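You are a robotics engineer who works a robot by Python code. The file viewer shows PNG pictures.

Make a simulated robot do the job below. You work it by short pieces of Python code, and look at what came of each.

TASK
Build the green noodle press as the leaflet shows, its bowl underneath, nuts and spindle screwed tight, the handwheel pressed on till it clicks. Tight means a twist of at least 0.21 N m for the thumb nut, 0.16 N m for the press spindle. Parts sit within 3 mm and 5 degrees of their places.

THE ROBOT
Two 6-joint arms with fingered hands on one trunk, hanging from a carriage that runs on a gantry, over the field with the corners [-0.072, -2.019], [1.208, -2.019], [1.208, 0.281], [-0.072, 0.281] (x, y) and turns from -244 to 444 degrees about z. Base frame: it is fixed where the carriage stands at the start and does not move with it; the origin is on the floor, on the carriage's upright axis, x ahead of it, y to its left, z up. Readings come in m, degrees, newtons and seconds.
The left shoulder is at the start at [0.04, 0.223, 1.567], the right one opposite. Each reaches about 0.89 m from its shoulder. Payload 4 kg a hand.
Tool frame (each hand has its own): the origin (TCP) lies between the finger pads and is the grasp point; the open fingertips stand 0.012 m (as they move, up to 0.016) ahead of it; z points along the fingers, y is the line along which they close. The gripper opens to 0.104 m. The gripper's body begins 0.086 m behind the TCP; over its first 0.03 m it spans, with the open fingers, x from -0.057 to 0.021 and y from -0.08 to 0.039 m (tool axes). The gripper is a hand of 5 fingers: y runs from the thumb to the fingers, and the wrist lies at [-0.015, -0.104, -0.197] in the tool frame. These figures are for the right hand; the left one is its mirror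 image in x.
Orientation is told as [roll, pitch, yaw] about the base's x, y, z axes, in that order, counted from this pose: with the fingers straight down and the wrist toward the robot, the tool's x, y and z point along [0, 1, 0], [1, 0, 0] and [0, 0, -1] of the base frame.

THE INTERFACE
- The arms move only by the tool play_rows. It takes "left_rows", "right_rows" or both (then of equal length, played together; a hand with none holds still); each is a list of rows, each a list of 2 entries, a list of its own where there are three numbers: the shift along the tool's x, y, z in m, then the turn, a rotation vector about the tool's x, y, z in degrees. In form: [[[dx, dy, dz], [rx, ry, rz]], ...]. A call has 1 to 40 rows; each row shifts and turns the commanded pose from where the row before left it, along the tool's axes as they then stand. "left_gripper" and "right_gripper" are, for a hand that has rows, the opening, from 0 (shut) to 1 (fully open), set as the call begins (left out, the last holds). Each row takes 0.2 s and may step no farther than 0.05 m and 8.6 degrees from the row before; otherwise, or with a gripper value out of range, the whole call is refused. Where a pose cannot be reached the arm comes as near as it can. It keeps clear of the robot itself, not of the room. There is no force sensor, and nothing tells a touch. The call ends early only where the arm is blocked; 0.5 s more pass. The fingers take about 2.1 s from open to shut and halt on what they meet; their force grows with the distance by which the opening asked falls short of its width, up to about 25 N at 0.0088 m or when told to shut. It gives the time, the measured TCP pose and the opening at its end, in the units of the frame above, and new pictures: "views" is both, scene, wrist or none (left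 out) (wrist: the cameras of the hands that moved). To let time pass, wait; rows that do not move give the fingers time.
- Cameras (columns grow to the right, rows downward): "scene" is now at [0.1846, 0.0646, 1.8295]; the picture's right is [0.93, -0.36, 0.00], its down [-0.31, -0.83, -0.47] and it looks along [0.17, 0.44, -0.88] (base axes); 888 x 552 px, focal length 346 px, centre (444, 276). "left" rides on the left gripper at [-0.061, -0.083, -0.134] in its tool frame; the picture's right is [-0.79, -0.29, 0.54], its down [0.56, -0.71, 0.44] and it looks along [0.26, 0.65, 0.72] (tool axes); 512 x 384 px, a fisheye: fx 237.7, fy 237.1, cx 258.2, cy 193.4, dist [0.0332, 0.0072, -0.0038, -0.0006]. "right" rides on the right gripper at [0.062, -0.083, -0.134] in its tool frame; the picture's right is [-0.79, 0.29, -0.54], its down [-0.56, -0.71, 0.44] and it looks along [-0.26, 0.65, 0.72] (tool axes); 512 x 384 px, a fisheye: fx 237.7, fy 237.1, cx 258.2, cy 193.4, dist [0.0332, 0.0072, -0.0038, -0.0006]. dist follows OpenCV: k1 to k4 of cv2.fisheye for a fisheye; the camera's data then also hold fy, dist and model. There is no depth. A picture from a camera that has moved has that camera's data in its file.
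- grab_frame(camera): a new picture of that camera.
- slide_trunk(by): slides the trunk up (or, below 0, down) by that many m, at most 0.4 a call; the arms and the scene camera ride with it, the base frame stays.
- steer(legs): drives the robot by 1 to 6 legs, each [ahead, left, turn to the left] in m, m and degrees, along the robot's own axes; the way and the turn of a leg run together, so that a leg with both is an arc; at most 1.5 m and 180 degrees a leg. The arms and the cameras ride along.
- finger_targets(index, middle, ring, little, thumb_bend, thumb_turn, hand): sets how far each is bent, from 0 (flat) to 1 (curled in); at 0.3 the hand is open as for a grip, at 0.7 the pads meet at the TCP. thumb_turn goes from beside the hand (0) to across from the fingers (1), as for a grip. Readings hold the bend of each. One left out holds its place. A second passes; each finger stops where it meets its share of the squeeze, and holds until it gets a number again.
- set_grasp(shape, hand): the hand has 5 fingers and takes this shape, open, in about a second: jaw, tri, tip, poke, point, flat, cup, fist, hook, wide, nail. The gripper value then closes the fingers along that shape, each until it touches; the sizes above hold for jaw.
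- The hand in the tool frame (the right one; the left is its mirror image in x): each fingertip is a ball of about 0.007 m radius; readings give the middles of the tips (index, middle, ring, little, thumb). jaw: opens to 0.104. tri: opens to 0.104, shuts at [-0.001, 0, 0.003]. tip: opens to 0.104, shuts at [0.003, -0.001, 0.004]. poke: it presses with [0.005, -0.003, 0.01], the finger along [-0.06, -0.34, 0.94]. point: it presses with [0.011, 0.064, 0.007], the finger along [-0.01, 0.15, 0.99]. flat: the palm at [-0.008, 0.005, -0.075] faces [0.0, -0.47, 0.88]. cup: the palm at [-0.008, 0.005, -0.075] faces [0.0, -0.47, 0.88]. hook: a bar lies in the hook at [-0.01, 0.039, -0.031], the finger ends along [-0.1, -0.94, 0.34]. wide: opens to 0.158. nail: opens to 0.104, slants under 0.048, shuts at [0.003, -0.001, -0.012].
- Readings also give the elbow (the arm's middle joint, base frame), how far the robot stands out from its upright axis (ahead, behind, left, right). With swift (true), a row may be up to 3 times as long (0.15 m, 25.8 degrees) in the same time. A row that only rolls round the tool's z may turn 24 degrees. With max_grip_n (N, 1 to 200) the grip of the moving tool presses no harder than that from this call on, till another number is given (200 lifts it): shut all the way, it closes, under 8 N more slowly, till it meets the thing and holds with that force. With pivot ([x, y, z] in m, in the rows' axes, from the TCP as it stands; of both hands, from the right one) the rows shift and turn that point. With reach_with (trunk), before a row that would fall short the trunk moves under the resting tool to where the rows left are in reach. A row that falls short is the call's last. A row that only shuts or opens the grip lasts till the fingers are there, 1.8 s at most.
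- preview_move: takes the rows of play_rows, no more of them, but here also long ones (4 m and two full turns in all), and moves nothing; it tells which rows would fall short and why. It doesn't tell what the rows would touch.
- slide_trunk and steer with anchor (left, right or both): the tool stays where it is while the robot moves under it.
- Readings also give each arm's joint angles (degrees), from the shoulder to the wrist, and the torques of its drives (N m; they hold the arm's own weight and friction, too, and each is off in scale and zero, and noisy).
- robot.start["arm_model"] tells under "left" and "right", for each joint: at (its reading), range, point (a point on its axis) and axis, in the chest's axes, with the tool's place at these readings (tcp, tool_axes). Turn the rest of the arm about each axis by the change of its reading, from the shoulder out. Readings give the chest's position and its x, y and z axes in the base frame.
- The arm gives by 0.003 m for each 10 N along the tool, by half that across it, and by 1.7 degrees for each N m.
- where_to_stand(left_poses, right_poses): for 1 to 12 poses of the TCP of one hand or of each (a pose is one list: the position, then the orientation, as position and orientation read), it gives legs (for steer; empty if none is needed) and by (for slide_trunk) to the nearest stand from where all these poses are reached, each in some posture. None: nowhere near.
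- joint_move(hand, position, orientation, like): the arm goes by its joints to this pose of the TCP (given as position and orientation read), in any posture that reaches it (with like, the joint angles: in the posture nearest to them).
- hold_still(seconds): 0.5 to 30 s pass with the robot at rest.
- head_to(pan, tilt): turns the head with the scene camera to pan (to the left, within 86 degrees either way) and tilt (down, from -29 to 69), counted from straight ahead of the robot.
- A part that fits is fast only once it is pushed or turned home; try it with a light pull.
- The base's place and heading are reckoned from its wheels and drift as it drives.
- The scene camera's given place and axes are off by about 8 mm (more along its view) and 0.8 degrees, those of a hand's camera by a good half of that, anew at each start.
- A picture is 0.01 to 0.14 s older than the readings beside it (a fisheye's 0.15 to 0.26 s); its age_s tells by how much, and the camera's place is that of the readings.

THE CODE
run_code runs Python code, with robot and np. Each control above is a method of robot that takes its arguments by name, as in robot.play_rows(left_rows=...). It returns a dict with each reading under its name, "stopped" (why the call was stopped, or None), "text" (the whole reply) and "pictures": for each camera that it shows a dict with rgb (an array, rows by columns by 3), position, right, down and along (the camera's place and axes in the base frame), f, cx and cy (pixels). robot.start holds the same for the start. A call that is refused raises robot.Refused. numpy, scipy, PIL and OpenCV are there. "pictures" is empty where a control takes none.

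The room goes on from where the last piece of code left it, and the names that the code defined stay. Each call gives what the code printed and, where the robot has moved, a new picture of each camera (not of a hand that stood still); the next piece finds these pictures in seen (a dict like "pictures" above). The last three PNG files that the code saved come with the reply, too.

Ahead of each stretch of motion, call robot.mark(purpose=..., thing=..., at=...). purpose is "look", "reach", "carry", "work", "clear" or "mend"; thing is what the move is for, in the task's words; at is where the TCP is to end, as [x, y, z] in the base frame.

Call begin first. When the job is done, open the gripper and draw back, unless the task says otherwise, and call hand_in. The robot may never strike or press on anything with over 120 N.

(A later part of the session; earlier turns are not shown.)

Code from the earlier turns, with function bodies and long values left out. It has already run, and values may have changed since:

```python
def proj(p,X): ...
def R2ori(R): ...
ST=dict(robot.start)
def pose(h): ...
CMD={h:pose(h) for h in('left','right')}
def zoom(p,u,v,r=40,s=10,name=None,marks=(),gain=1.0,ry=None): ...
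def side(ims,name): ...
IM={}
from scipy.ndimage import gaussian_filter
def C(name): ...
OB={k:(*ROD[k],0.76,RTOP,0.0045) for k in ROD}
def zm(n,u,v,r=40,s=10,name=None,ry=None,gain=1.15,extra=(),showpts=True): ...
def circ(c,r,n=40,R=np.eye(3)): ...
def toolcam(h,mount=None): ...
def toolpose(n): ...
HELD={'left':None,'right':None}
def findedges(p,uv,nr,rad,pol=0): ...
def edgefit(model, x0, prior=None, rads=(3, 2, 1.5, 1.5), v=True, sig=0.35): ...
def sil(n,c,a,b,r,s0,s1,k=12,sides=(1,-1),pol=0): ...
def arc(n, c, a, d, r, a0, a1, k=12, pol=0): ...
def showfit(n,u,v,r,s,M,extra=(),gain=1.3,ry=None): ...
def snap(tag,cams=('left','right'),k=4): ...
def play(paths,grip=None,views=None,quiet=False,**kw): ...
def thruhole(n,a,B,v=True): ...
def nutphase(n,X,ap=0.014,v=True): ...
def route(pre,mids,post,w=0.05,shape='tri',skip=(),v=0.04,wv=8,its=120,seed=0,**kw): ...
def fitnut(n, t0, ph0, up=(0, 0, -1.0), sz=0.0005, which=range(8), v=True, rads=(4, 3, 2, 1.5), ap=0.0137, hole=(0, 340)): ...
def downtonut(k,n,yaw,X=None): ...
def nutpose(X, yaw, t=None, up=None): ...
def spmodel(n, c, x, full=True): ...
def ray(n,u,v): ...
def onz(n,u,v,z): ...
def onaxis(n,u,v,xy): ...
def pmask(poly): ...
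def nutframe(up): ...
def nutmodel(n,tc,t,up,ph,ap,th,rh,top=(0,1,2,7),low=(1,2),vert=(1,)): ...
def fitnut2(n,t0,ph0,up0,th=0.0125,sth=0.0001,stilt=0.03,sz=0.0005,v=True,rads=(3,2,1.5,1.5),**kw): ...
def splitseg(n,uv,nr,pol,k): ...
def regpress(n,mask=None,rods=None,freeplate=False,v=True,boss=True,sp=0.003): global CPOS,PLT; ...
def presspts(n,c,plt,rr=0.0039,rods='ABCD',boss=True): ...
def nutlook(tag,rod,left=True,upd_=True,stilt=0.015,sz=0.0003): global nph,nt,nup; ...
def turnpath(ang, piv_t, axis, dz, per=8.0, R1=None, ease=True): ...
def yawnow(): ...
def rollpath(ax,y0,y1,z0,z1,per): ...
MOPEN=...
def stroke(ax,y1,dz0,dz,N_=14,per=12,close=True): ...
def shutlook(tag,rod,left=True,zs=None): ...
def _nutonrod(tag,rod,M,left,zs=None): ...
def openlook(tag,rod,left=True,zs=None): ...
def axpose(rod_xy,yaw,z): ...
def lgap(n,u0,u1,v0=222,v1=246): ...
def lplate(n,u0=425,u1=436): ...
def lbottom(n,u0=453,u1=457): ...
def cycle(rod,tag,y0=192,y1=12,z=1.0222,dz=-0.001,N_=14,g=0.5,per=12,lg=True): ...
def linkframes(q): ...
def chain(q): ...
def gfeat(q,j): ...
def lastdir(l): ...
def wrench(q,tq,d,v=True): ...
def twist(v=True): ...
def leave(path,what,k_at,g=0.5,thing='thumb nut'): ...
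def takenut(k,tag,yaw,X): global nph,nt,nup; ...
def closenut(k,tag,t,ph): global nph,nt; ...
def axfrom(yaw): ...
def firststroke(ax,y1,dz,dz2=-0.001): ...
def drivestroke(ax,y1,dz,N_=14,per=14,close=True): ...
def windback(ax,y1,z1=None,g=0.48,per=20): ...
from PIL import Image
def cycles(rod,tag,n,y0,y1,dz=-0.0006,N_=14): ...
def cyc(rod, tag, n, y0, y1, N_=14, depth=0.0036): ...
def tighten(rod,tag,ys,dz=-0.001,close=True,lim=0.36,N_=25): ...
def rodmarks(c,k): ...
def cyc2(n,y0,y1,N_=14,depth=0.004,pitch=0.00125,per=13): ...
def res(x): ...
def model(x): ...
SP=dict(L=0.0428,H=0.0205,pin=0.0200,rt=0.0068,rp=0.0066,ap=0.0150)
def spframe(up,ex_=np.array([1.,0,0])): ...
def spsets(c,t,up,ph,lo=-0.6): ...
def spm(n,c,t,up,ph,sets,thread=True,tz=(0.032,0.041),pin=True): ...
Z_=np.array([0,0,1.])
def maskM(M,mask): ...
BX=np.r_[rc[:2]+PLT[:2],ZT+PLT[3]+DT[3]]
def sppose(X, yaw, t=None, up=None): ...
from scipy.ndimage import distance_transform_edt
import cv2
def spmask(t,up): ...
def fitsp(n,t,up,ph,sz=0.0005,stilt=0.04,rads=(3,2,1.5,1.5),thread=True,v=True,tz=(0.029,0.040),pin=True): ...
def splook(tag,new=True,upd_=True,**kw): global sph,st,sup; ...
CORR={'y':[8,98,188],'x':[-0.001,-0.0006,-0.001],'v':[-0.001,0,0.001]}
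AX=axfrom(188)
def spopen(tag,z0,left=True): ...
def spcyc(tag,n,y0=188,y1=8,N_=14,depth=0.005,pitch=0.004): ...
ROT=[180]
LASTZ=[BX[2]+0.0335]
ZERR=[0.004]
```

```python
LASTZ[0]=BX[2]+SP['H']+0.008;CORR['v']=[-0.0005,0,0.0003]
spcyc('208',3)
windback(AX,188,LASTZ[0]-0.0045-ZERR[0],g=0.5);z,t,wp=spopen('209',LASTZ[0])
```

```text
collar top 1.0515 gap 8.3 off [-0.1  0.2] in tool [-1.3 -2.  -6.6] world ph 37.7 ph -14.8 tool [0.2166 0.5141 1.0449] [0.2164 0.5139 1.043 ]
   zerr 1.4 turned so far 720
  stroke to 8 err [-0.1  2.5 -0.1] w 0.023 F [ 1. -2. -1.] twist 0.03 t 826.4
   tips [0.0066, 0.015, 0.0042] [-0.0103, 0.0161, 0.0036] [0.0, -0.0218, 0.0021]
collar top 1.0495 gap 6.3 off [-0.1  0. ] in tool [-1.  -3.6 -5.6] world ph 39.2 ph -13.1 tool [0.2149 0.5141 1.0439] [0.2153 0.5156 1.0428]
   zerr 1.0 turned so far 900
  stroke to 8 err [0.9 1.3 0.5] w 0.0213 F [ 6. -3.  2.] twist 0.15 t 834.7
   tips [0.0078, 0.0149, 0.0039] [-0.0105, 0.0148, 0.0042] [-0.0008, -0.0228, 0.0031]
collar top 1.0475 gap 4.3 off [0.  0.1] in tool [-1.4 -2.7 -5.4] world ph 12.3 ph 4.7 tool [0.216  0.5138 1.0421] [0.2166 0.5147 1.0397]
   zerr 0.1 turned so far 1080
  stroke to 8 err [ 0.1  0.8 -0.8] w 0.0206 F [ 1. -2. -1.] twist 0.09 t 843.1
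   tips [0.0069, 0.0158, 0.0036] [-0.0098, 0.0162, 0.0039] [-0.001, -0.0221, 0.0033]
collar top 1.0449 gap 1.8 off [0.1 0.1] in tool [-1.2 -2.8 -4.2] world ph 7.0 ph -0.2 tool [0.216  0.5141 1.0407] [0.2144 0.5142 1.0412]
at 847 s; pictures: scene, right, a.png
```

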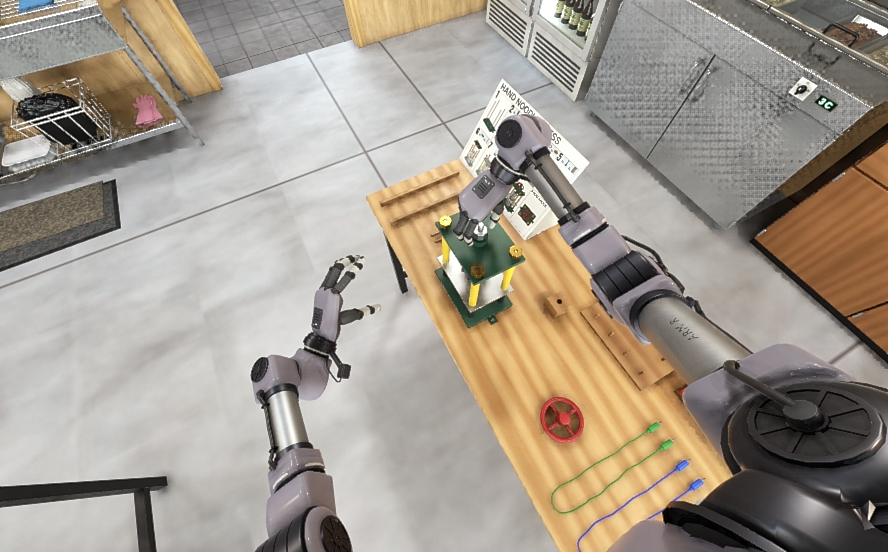

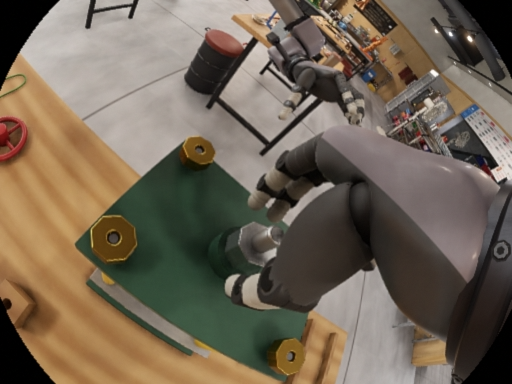

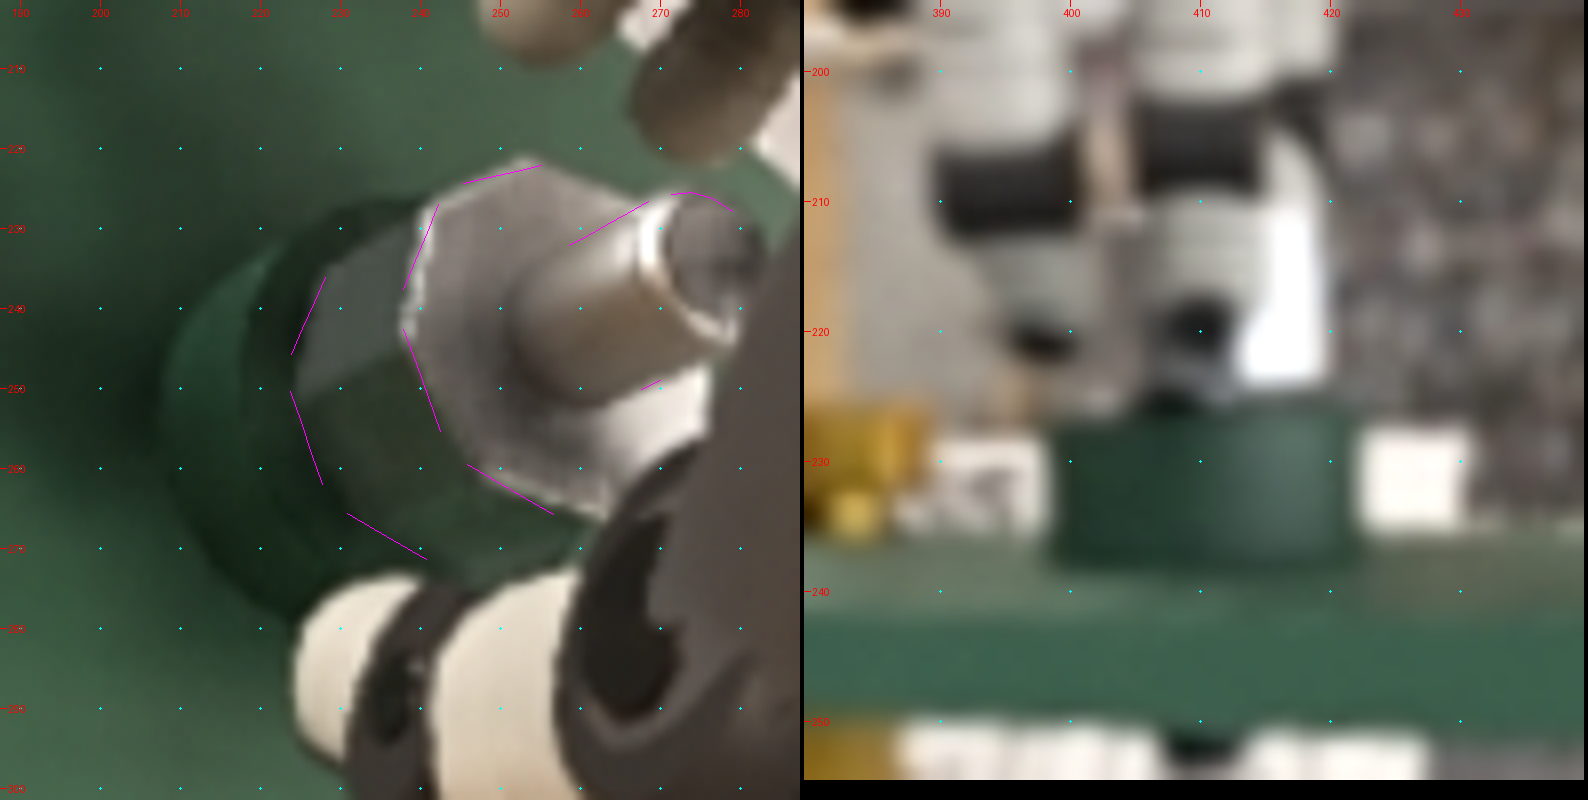

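```python
def sptighten(tag,ys,close=True,lim=0.36,N_=25,dzs=None):
    p,R=CMD['right'];z=p[2]
    for i,y in enumerate(ys):
        y0=yawnow();dz=-0.004*(y0-y)/360 if dzs is None else dzs[i]
        path=([CMD['right']] if close and i==0 else [])+rollpath(AX,y0,y,z,z+dz,13);z+=dz
        play({'right':path},{'right':0.0},quiet=True,max_grip_n=N_);w=twist(False);ROT[0]+=y0-y
        print('yaw',y,'turned',round(ROT[0]),'F',w[:3].round(0),'twist %.2f'%w[5],'err',((pose('right')[0]-CMD['right'][0])*1e3).round(1),'tips',ST['right_fingertips'][0],ST['right_fingertips'][1],ST['right_fingertips'][4],'tq7',ST['right_joint torques'][6])
        splook('%s_%d'%(tag,i),thread=False,stilt=0.003,v=False)
        if w[5]>lim or ST['right_fingertips'][4][0]<-0.0045: print('tight');return True
    return False
st=np.array([-0.0015,-0.002,-0.0045]);sup=np.array([0,0,-1.]);sph=np.radians(3)
sptighten('210',[53,30,8])
```

```text
yaw 53 turned 1395 F [7. 1. 3.] twist 0.11 err [ 0.5  0.6 -0.6] tips [0.0072, 0.0147, 0.0039] [-0.0102, 0.0144, 0.0036] [-0.0009, -0.0224, 0.0031] tq7 0.65
collar in tool [-0.3 -2.6 -4.5] ph 13.7 tip-boss [ -0.    0.9 -41.5] collar-boss [-0.1  0.8 21.8] tilt [-0.  -0.1] tool [0.2198 0.5185 1.04  ] [0.2181 0.5183 1.0387]
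yaw 30 turned 1418 F [ 7. -2.  2.] twist 0.14 err [ 0.3  1.  -0.9] tips [0.0072, 0.0147, 0.0039] [-0.0102, 0.0144, 0.0036] [-0.0009, -0.0224, 0.0031] tq7 0.66
collar in tool [-0.6 -2.5 -4.6] ph 12.6 tip-boss [  0.1   0.8 -42.1] collar-boss [-0.2  1.2 21.2] tilt [-0.3  0.4] tool [0.2202 0.5184 1.0393] [0.219  0.5185 1.0382]
yaw 8 turned 1440 F [ 8. -3.  4.] twist 0.18 err [ 0.7  0.4 -1.3] tips [0.0072, 0.0147, 0.0039] [-0.0102, 0.0144, 0.0036] [-0.0009, -0.0224, 0.0031] tq7 0.67
collar in tool [-0.5 -3.  -5. ] ph 12.3 tip-boss [ -0.4   0.2 -41.9] collar-boss [-0.8  0.5 21.4] tilt [-0.3  0.3] tool [0.2206 0.517  1.039 ] [0.2202 0.5174 1.0375]
at 853 s; pictures: scene, right, a.png
```

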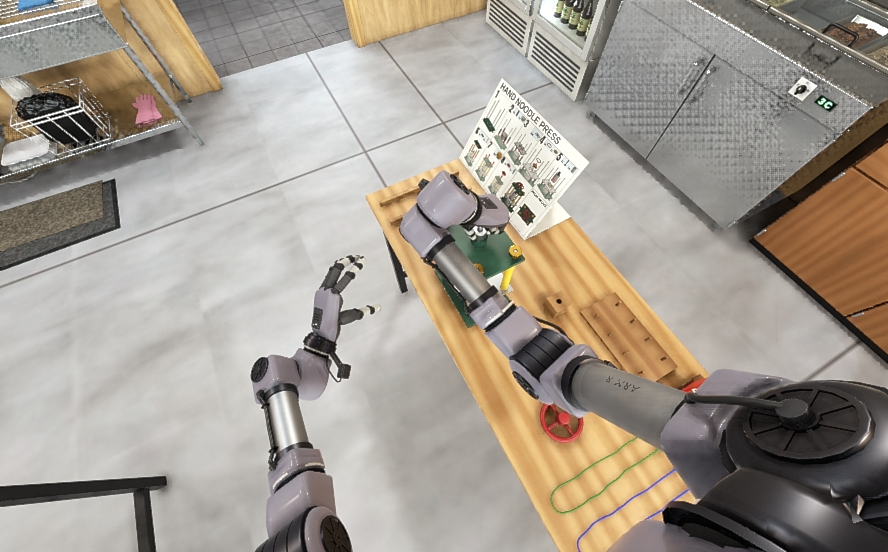

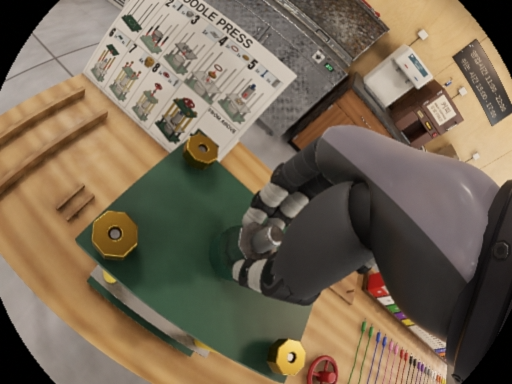

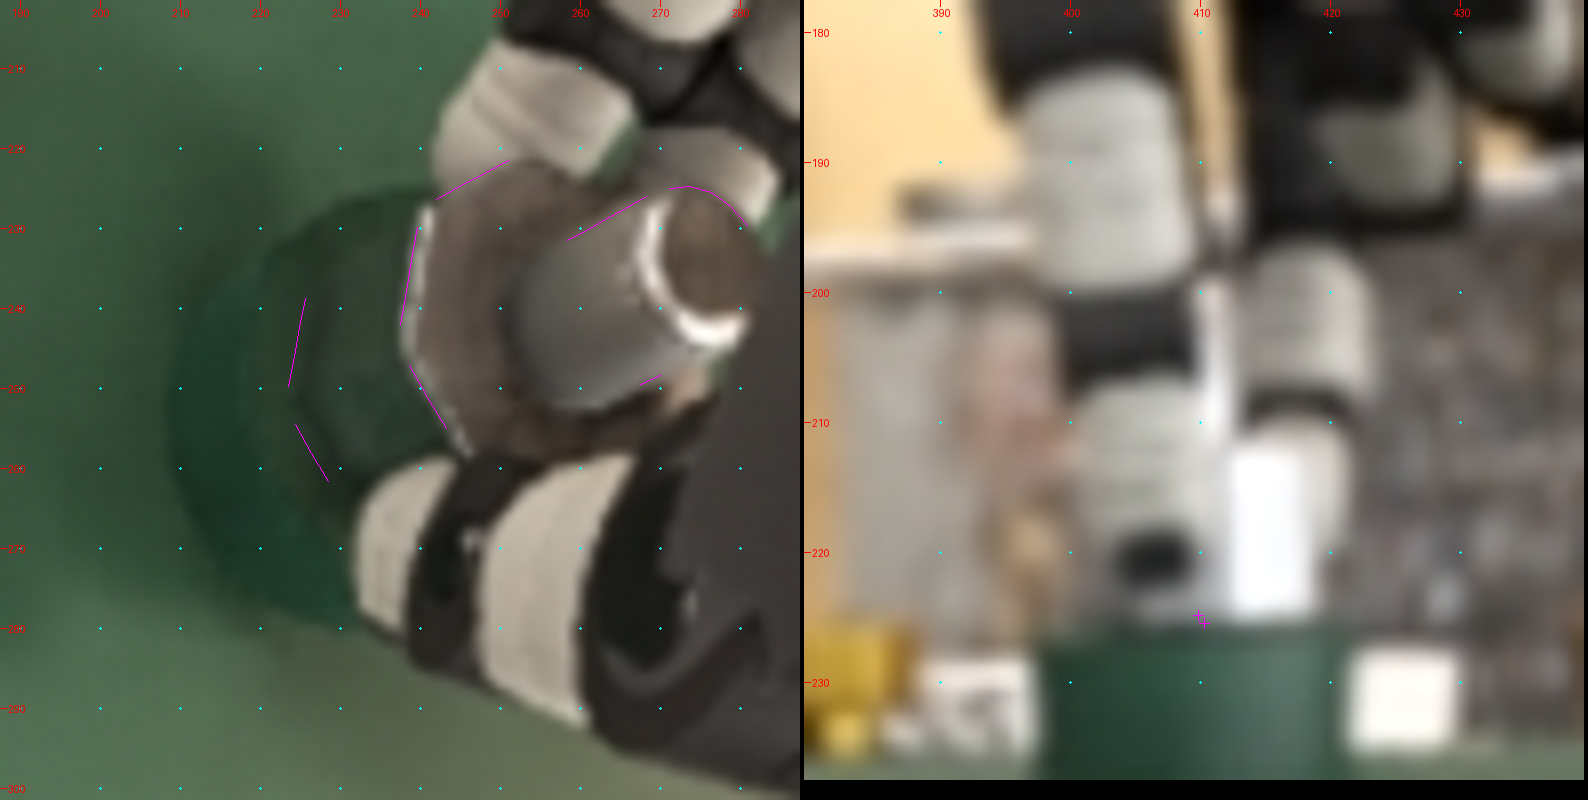

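```python
CORR['x']=[-0.002,-0.0014,-0.0012]
windback(AX,162,CMD['right'][0][2],g=0.5);z,t,wp=spopen('211',BX[2]+0.021)
st=t.copy();sph=np.radians((wp-162+22.5)%45-22.5)
sptighten('212',[132,107,82,57,32],dzs=[-0.0003,-0.0002,0,0,0])
```

```text
collar top 1.0430 gap -0.2 off [-0.1 -0. ] in tool [-1.9 -3.5 -3.9] world ph 18.4 ph -8.0 tool [0.2145 0.5148 1.0391] [0.2144 0.5153 1.0392]
yaw 132 turned 1470 F [ 2. -1. -0.] twist 0.09 err [-0.2  2.8 -0.8] tips [0.0068, 0.016, 0.0038] [-0.01, 0.0157, 0.004] [-0.0018, -0.0217, 0.0021] tq7 0.47
collar in tool [-1.8 -2.2 -3.4] ph 5.8 tip-boss [ -0.3   2.8 -44.6] collar-boss [-0.3  2.6 18.7] tilt [-0.  -0.1] tool [0.2154 0.5185 1.0379] [0.2157 0.5178 1.0377]
yaw 107 turned 1495 F [1. 1. 1.] twist -0.03 err [-0.2  2.  -0.1] tips [0.007, 0.0151, 0.0035] [-0.0099, 0.0152, 0.004] [-0.0025, -0.0215, 0.003] tq7 0.36
collar in tool [-2.9 -1.8 -3.7] ph 10.9 tip-boss [  0.3   1.  -45.1] collar-boss [ 0.3  1.2 18.2] tilt [0.  0.2] tool [0.2156 0.5176 1.0372] [0.2159 0.5181 1.0382]
yaw 82 turned 1520 F [ 3. -0. -0.] twist 0.29 err [-1.5  2.6 -2.5] tips [0.0068, 0.0135, 0.0038] [-0.0099, 0.0152, 0.004] [-0.0053, -0.0226, 0.0029] tq7 0.68
collar in tool [-2.9 -1.4 -3.5] ph 16.4 tip-boss [  0.8   0.8 -44.7] collar-boss [ 0.7  1.2 18.6] tilt [-0.1  0.3] tool [0.2165 0.5184 1.0377] [0.2154 0.5196 1.0358]
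tight
at 861 s; pictures: scene, right, a.png
```

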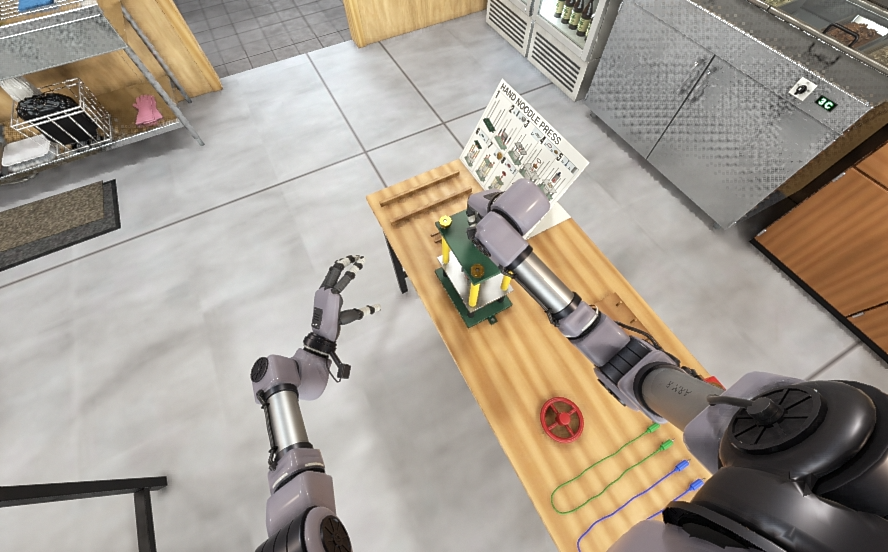

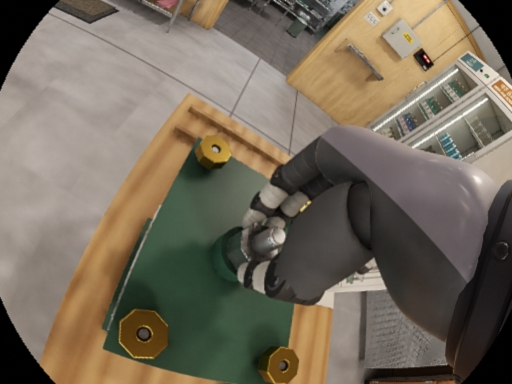

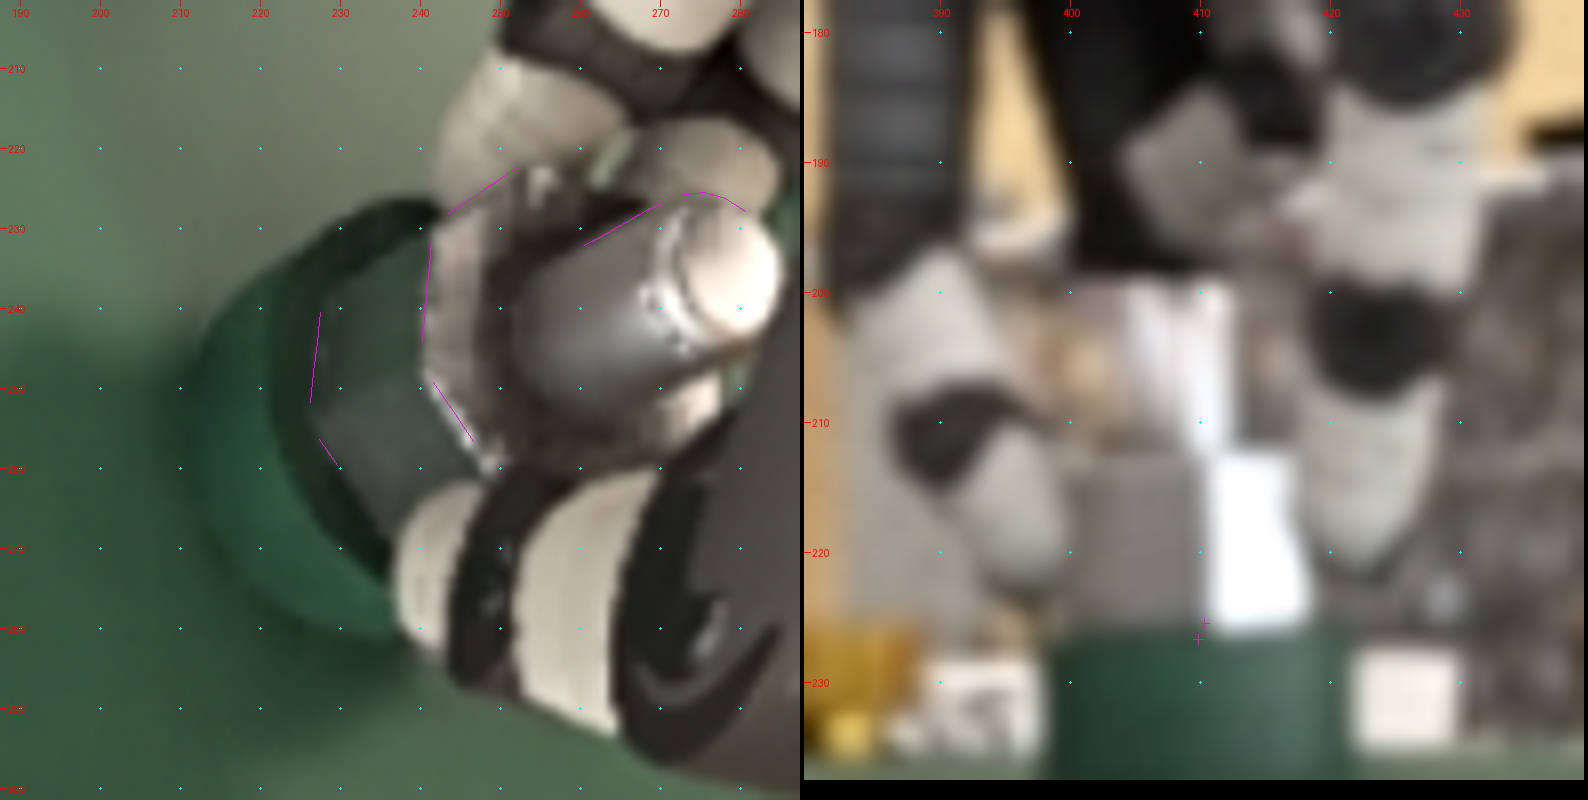

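```python
sptighten('213',[66],close=False,dzs=[0])
```

```text
yaw 66 turned 1536 F [ 6. -1. -2.] twist 0.61 err [ 1.   2.6 -1.4] tips [0.0066, 0.014, 0.0027] [-0.0099, 0.0152, 0.004] [-0.0068, -0.0224, 0.0016] tq7 1.04
collar in tool [-1.8 -2.2 -3.6] ph 36.1 tip-boss [  0.5   0.4 -44.7] collar-boss [ 0.2  0.6 18.6] tilt [-0.3  0.2] tool [0.2179 0.5188 1.0377] [0.2185 0.5199 1.0369]
tight
at 863 s; pictures: scene, right, a.png
```

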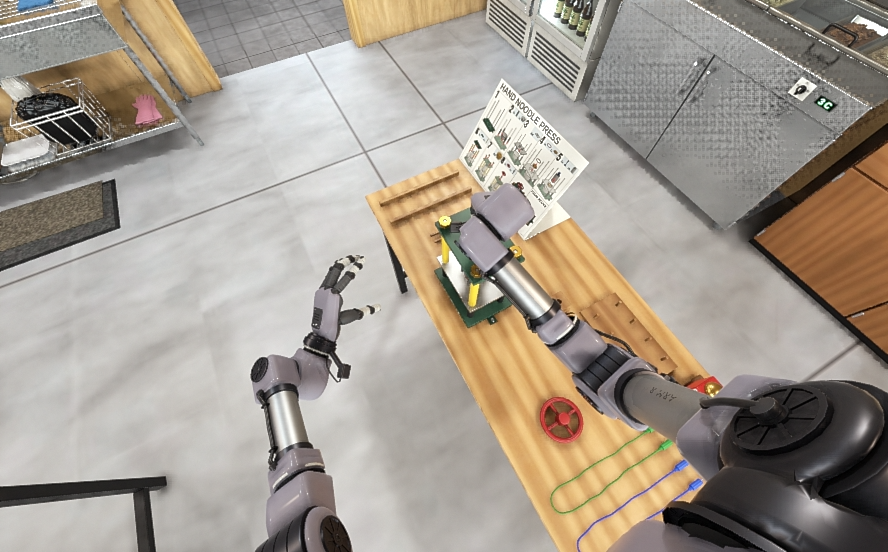

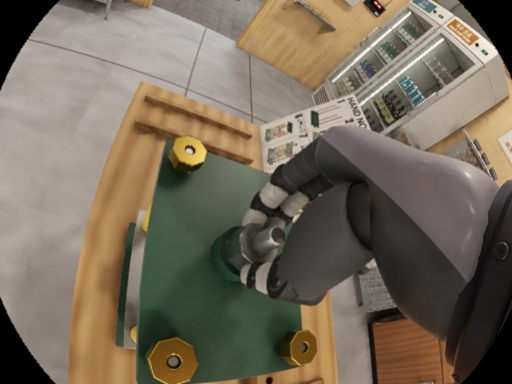

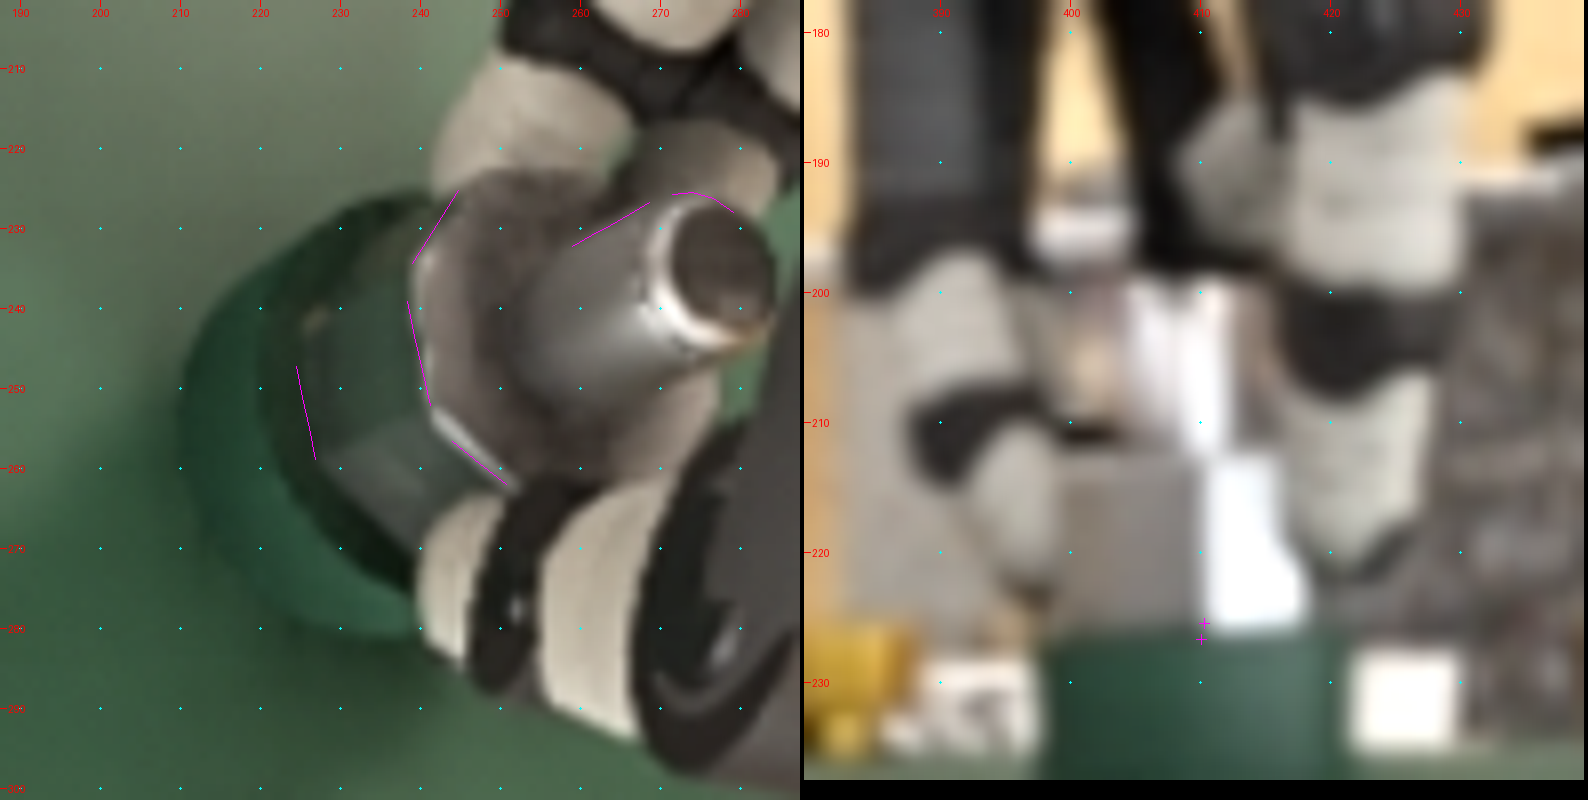

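```python
HELD['right']=None
OB['spindle']=(*BX[:2],1.02,1.044,0.0165);OB['sppin']=(*BX[:2],1.04,1.064,0.007)
W_=np.array([0.23,0.085,0.76])
side([zm(n,*proj(C(n),W_),r,s,showpts=False) for n,r,s in(('R188a',62,5),('R189',32,10),('R42',30,10))],'a.png')
for n in('R158','R158a','R164_0s'): print(n,C(n)['position'])
side([Image.fromarray(IM[n]['rgb']).resize((768,576)) for n in('R158','R158a')],'b.png')
zoom(IM['R164_0s'],150,135,55,10,'c.png')
```

```text
R158 [0.3037 0.3871 0.9267]
R158a [0.3007 0.3902 0.8885]
R164_0s [0.2107 0.6736 1.1557]
at 863 s; pictures: a.png, b.png, c.png
```

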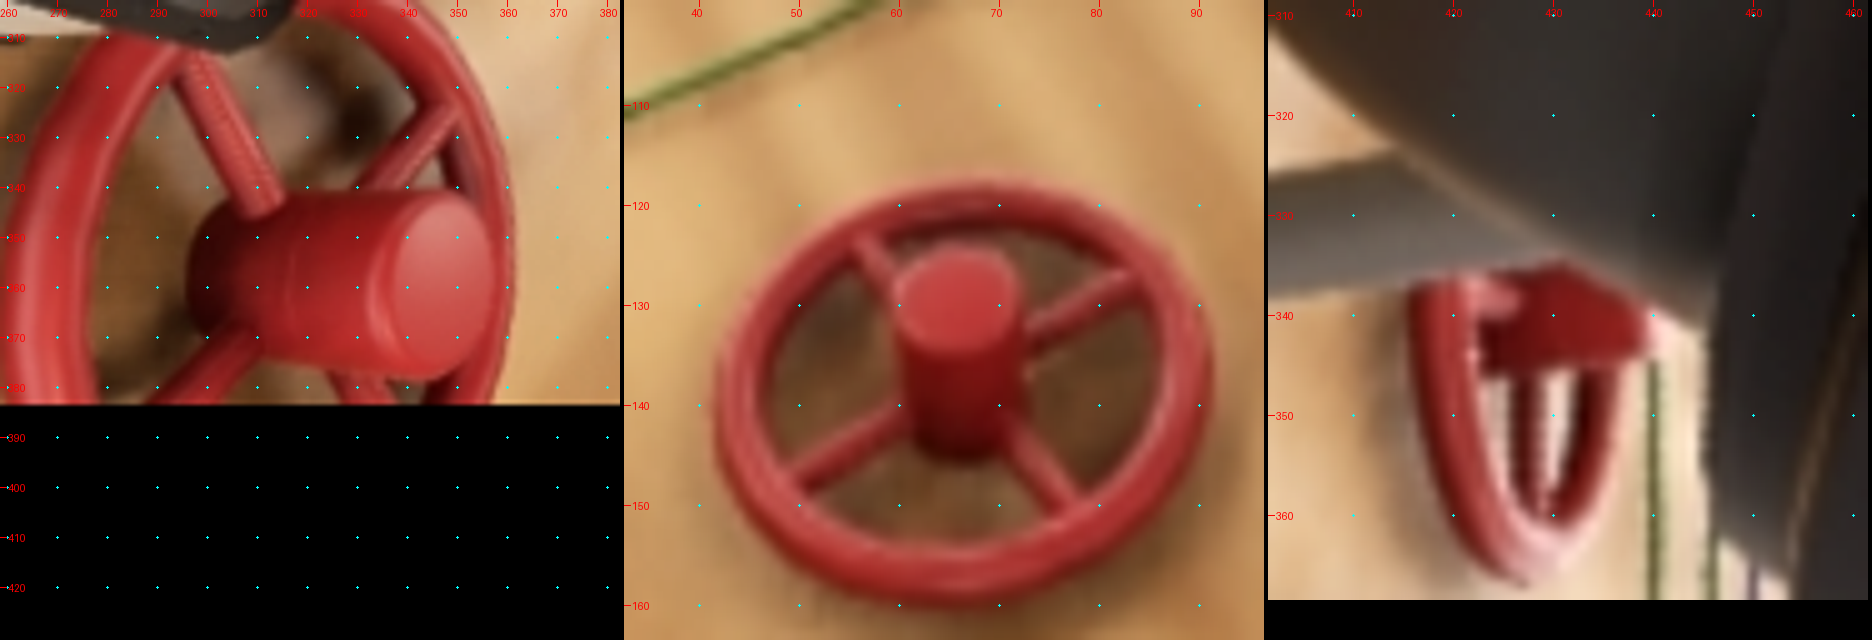

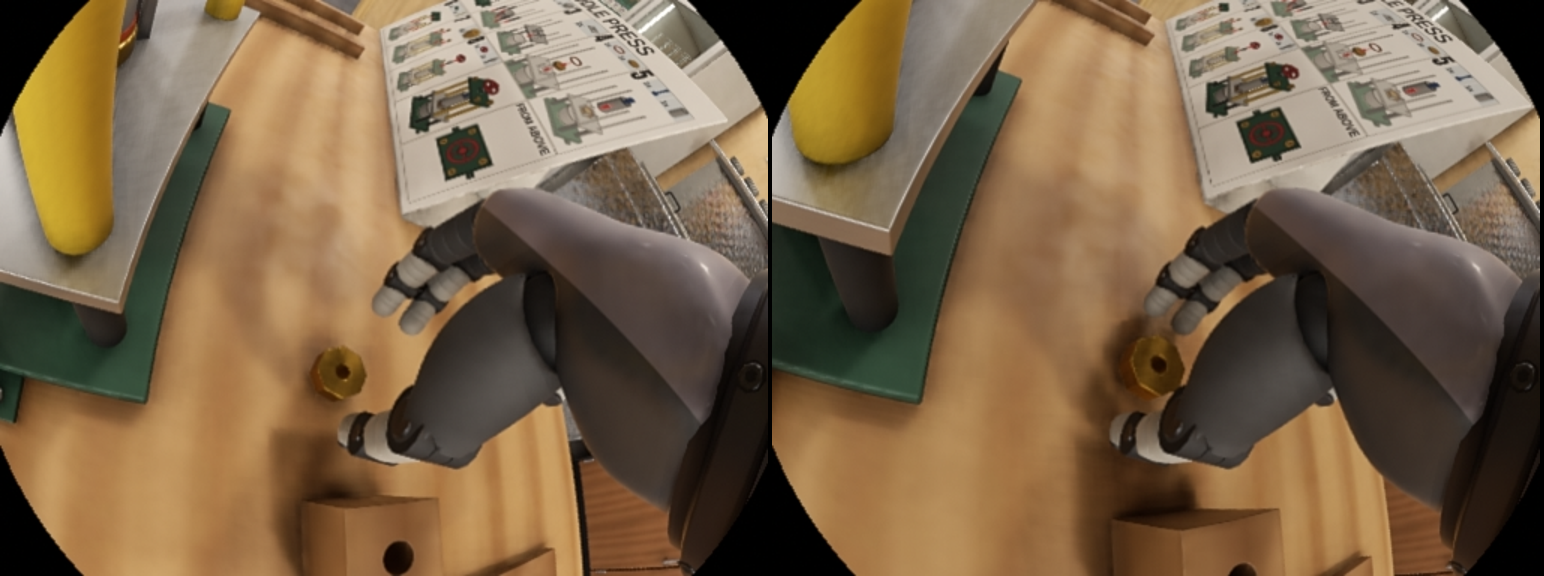

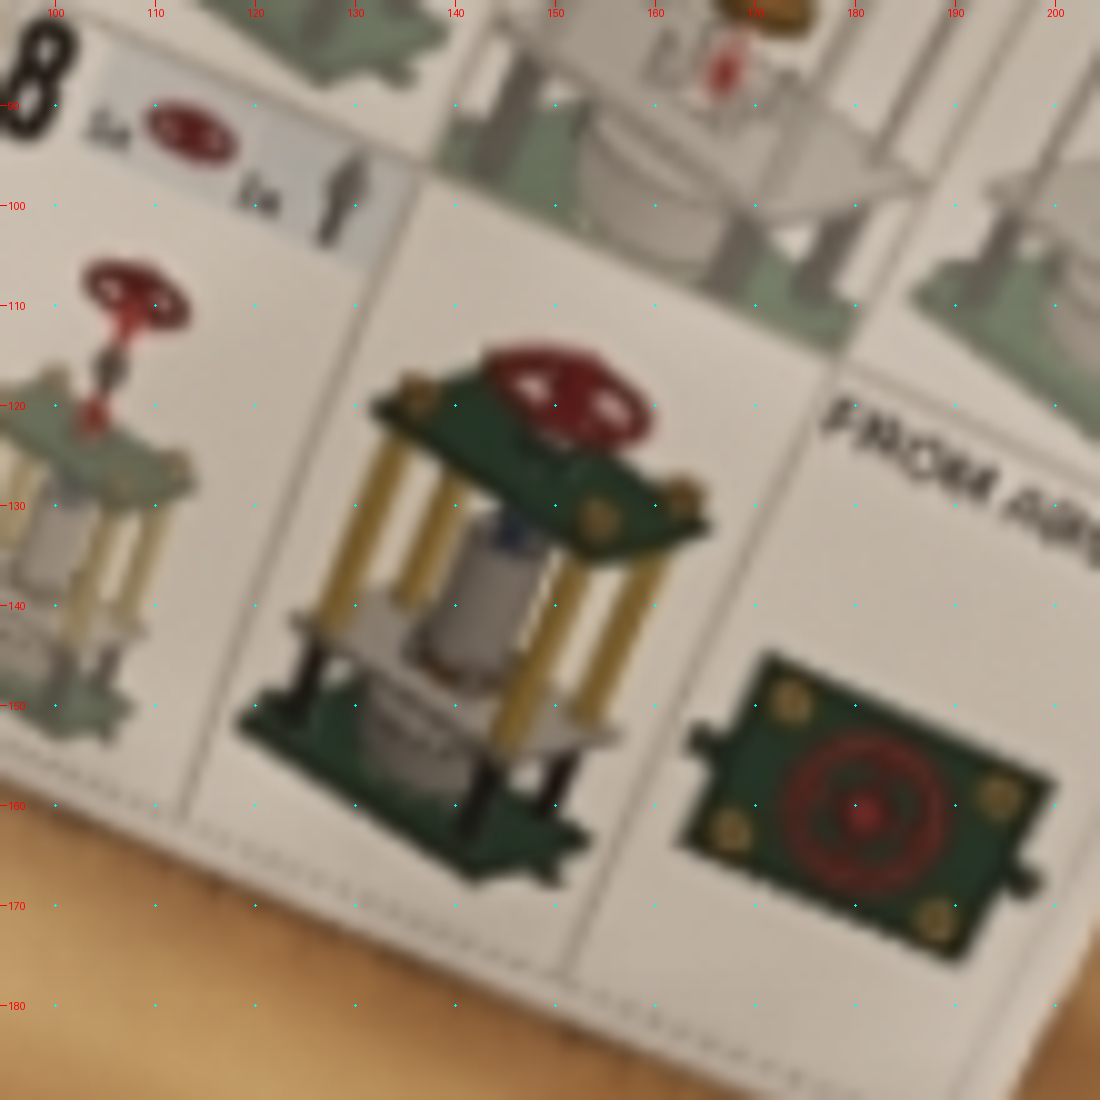

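```python
def torus_sil(n,c,o,up,Rr,r,a0=0,a1=350,k=36,side_=1):
    Rn=spframe(up);an=np.radians(np.linspace(a0,a1,k));e=np.c_[np.cos(an),np.sin(an),0*an]@Rn.T;X=o+Rr*e;t=np.cross(Rn[:,2],e);u=np.cross(t,c['position']-X);u/=np.linalg.norm(u,axis=1,keepdims=True);u*=np.sign((u*e).sum(1))[:,None]*side_
    uv=proj(c,X+r*u);tt=proj(c,X+r*u+1e-4*t)-uv;tt/=np.linalg.norm(tt,axis=1,keepdims=True);nr=np.c_[-tt[:,1],tt[:,0]];nr*=np.sign(((uv-proj(c,X))*nr).sum(1))[:,None]
    return [(n,uv,nr,0)]
def whm(n,c,t,up,ph,W,spokes=True,rim=True):
    # t: centre of the hub's top
    Rn=spframe(up);up=Rn[:,2];o=t-up*W['dr']
    M=sil(n,c,t-up*0.003,t-up*(W['dr']-0.008),W['rh'],0,1,6)+arc(n,c,t-up*0.001,up,W['rh']-0.0003,95,265,10)+arc(n,c,t-up*W['H'],up,W['rh']-0.0003,-60,60,8)
    if rim: M+=torus_sil(n,c,o,up,W['R'],W['r'])+torus_sil(n,c,o,up,W['R'],W['r'],side_=-1)
    if spokes:
        for i in range(4):
            e=Rn@[np.cos(ph+i*np.pi/2),np.sin(ph+i*np.pi/2),0];M+=sil(n,c,o+e*0.021,o+e*0.034,W['rs'],0,1,4)
    return M
def inimg(n,M,mask):
    out=[]
    for m in M:
        u,v_=m[1][:,0],m[1][:,1];h_,w_=IM[n]['rgb'].shape[:2];k=(u>3)&(u<w_-4)&(v_>3)&(v_<h_-4)
        if n[0]=='R': k&=mask[np.clip(v_,0,383).astype(int),np.clip(u,0,511).astype(int)]>3
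        out.append(k)
    return out
top=[('R188',(303,358)),('R188a',(346.5,359.5)),('R189',(66,129)),('S174',(565,418))]
A_=np.zeros((3,3));b_=np.zeros(3)
for n,uv in top:
    o,d=ray(n,*uv);P_=np.eye(3)-np.outer(d,d);w_=1/np.linalg.norm(o-W_)**2;A_+=P_*w_;b_+=P_@o*w_
WT=np.linalg.solve(A_,b_);print(WT)
for n,uv in(('S174',(551,404)),('S174',(575,408.5)),('S174',(574,435)),('S174',(549,429))): X=onz(n,*uv,0.757);print(X,np.degrees(np.arctan2(*(X-WT)[1::-1]))%90)
WH=dict(rh=0.0135,H=WT[2]-0.741,dr=WT[2]-0.757,R=0.045,r=0.005,rs=0.0035)
side([showfit(n,*proj(C(n),W_),r,s,whm(n,C(n),WT,Z_,np.radians(20),WH)) for n,r,s in(('R188',55,6),('R188a',62,5),('R189',32,10))],'a.png')
```

```text
[0.2294 0.0917 0.7782]
[0.2245 0.1342 0.757 ] 6.624359242188859
[0.2711 0.0972 0.757 ] 7.475709995796834
[0.2312 0.0499 0.757 ] 2.3685311584170847
[0.1857 0.0892 0.757 ] 3.263238694976792
at 863 s; pictures: a.png
```

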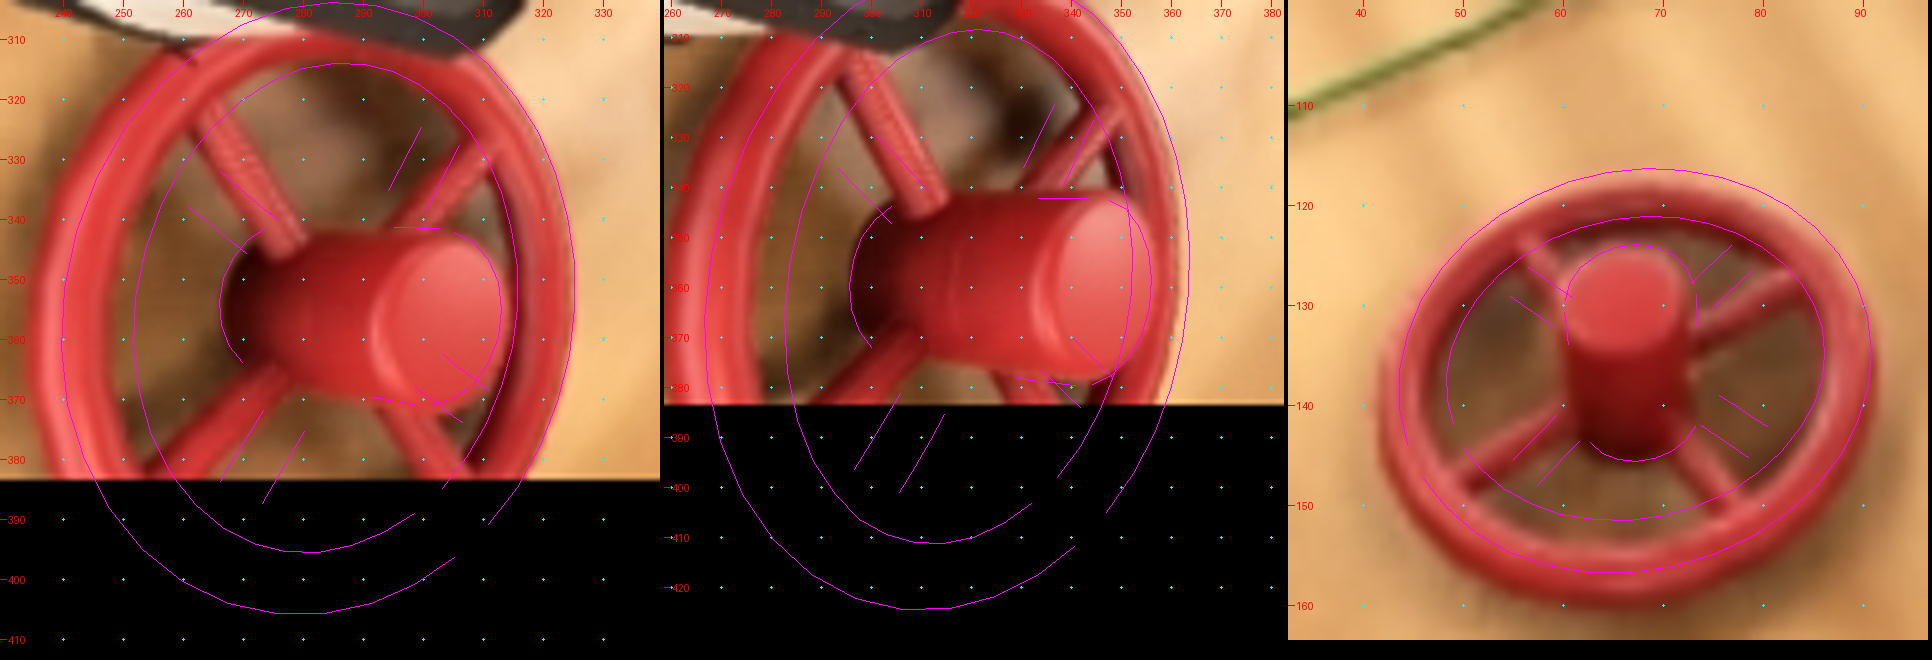

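```python
views=['R188','R188a','R189','R209']
def wpar(x): return dict(rh=x[4],H=x[2]-0.741,dr=x[2]-x[5],R=x[6],r=x[7],rs=x[8])
x0=np.r_[WT,np.radians(5)/10,0.0135,0.752,0.046,0.005,0.0035,np.zeros(2*len(views))]
views=views[:3];x0=x0[:15]
def full(x,i,n): return whm(n,C(n),x[:3]+np.r_[x[9+2*i:11+2*i],0],Z_,x[3]*10,wpar(x))
KP=[inimg(n,full(x0,i,n),MOPEN) for i,n in enumerate(views)]
def model(x): return sum([splitseg(*m,k) for i,n in enumerate(views) for m,k in zip(full(x,i,n),KP[i])],[])
xw=edgefit(model,x0,prior=lambda y:y[9:]/0.001,rads=(3,2,1.5,1.5));M=model(xw);WH=wpar(xw);WT=xw[:3].copy();WPH=np.degrees(xw[3]*10);print(WH,WT,WPH)
side([showfit(n,*proj(C(n),W_),r,s,M) for n,r,s in(('R188',55,6),('R188a',62,5),('R189',32,10))],'a.png')
```

```text
fit mm [230.14  91.57 778.73   7.95  13.83 752.1   46.33   4.38   3.61   0.67  -0.05  -1.53   0.76   0.86  -0.72] sd [0.58 0.58 0.25 0.31 0.09 0.19 0.08 0.05 0.07 0.59 0.59 0.59 0.59 0.6  0.61] rms 1.13
{'rh': np.float64(0.013829025206259195), 'H': np.float64(0.03773484653288428), 'dr': np.float64(0.026638439119242907), 'R': np.float64(0.04633150897116923), 'r': np.float64(0.004383970376638713), 'rs': np.float64(0.00360753589265508)} [0.2301 0.0916 0.7787] 4.554939525530844
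at 863 s; pictures: a.png
```

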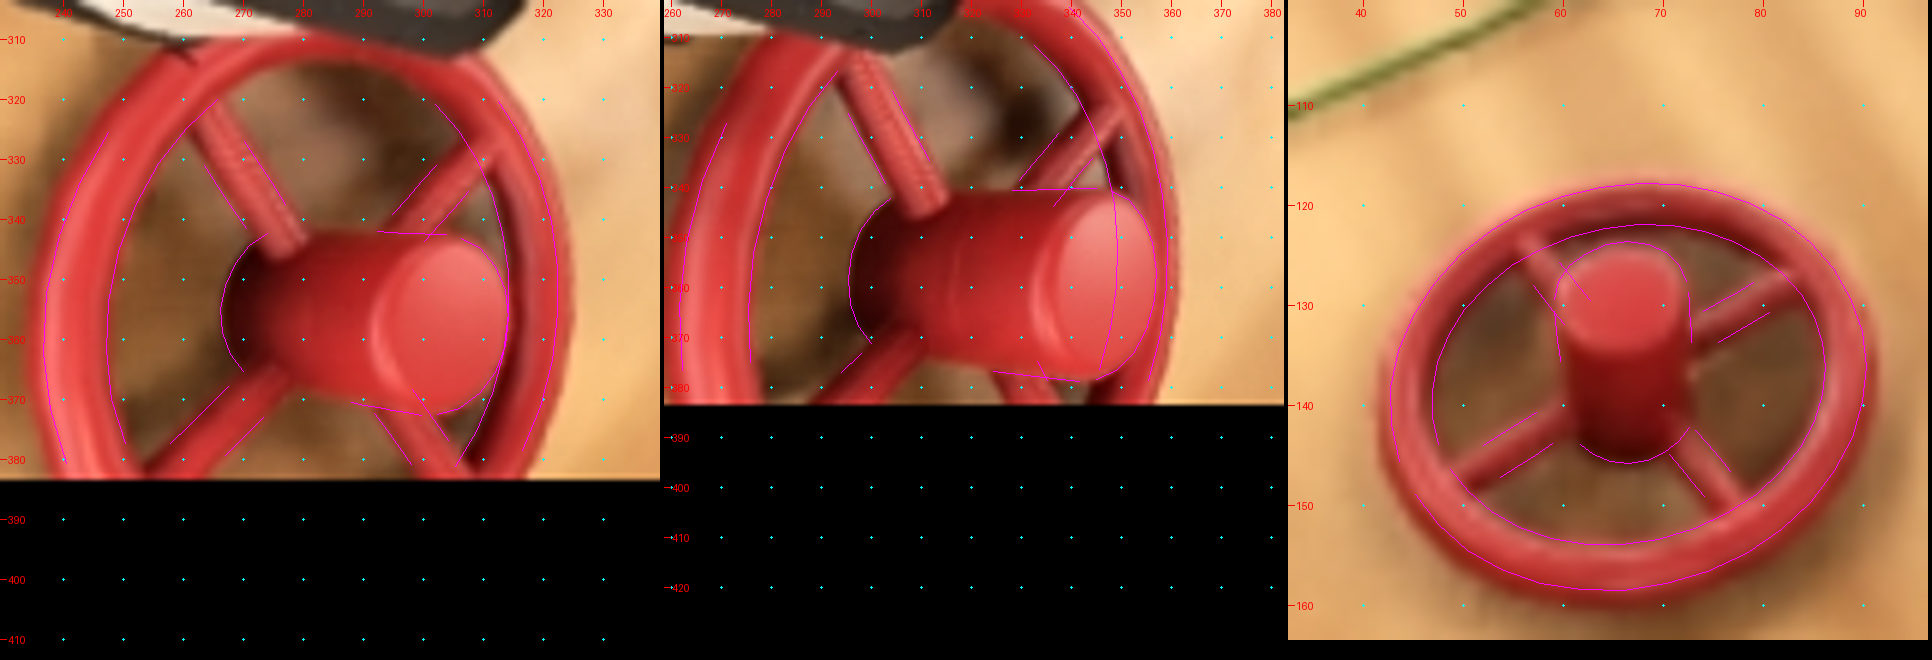

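```python
import contextlib
@contextlib.contextmanager
def redness(*ns):
    old={n:IM[n].get('f_') for n in ns}
    for n in ns:
        a=IM[n]['rgb'].astype(float);r=(a[...,0]-a[...,1])/(a[...,0]+a[...,1]+12);r=np.clip((r-0.18)/0.30,0,1)*150
        IM[n]['f_']=np.repeat(gaussian_filter(r,0.5)[...,None],3,2)
    try: yield
    finally:
        for n in ns:
            if old[n] is None: IM[n].pop('f_')
            else: IM[n]['f_']=old[n]
x0=xw.copy();x0[6]=0.047;x0[7]=0.0058
KP=[inimg(n,full(x0,i,n),MOPEN) for i,n in enumerate(views)]
with redness(*views):
    xw=edgefit(model,x0,prior=lambda y:y[9:]/0.001,rads=(2,1.5,1.5))
    side([Image.fromarray(np.clip(IM[n]['f_']*1.6,0,255).astype(np.uint8)).crop(b).resize((500,500)) for n,b in(('R188',(225,285,335,395)),('R189',(34,106,98,170)))],'b.png')
M=model(xw);WH=wpar(xw);WT=xw[:3].copy();WPH=np.degrees(xw[3]*10);print(WH,WT,WPH)
side([showfit(n,*proj(C(n),W_),r,s,M) for n,r,s in(('R188',55,6),('R188a',62,5),('R189',32,10))],'a.png')
```

```text
fit mm [230.71  92.87 777.93   7.19  14.09 752.02  47.24   5.4    4.06   0.19  -0.65  -1.83  -0.05   1.64   0.71] sd [0.58 0.58 0.25 0.24 0.1  0.18 0.08 0.05 0.05 0.58 0.59 0.59 0.59 0.59 0.61] rms 1.14
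{'rh': np.float64(0.014094396172733392), 'H': np.float64(0.03692679950009359), 'dr': np.float64(0.02591098338725506), 'R': np.float64(0.047237020935302625), 'r': np.float64(0.0053972919305176), 'rs': np.float64(0.004059190851938277)} [0.2307 0.0929 0.7779] 4.121343312590263
at 863 s; pictures: b.png, a.png
```

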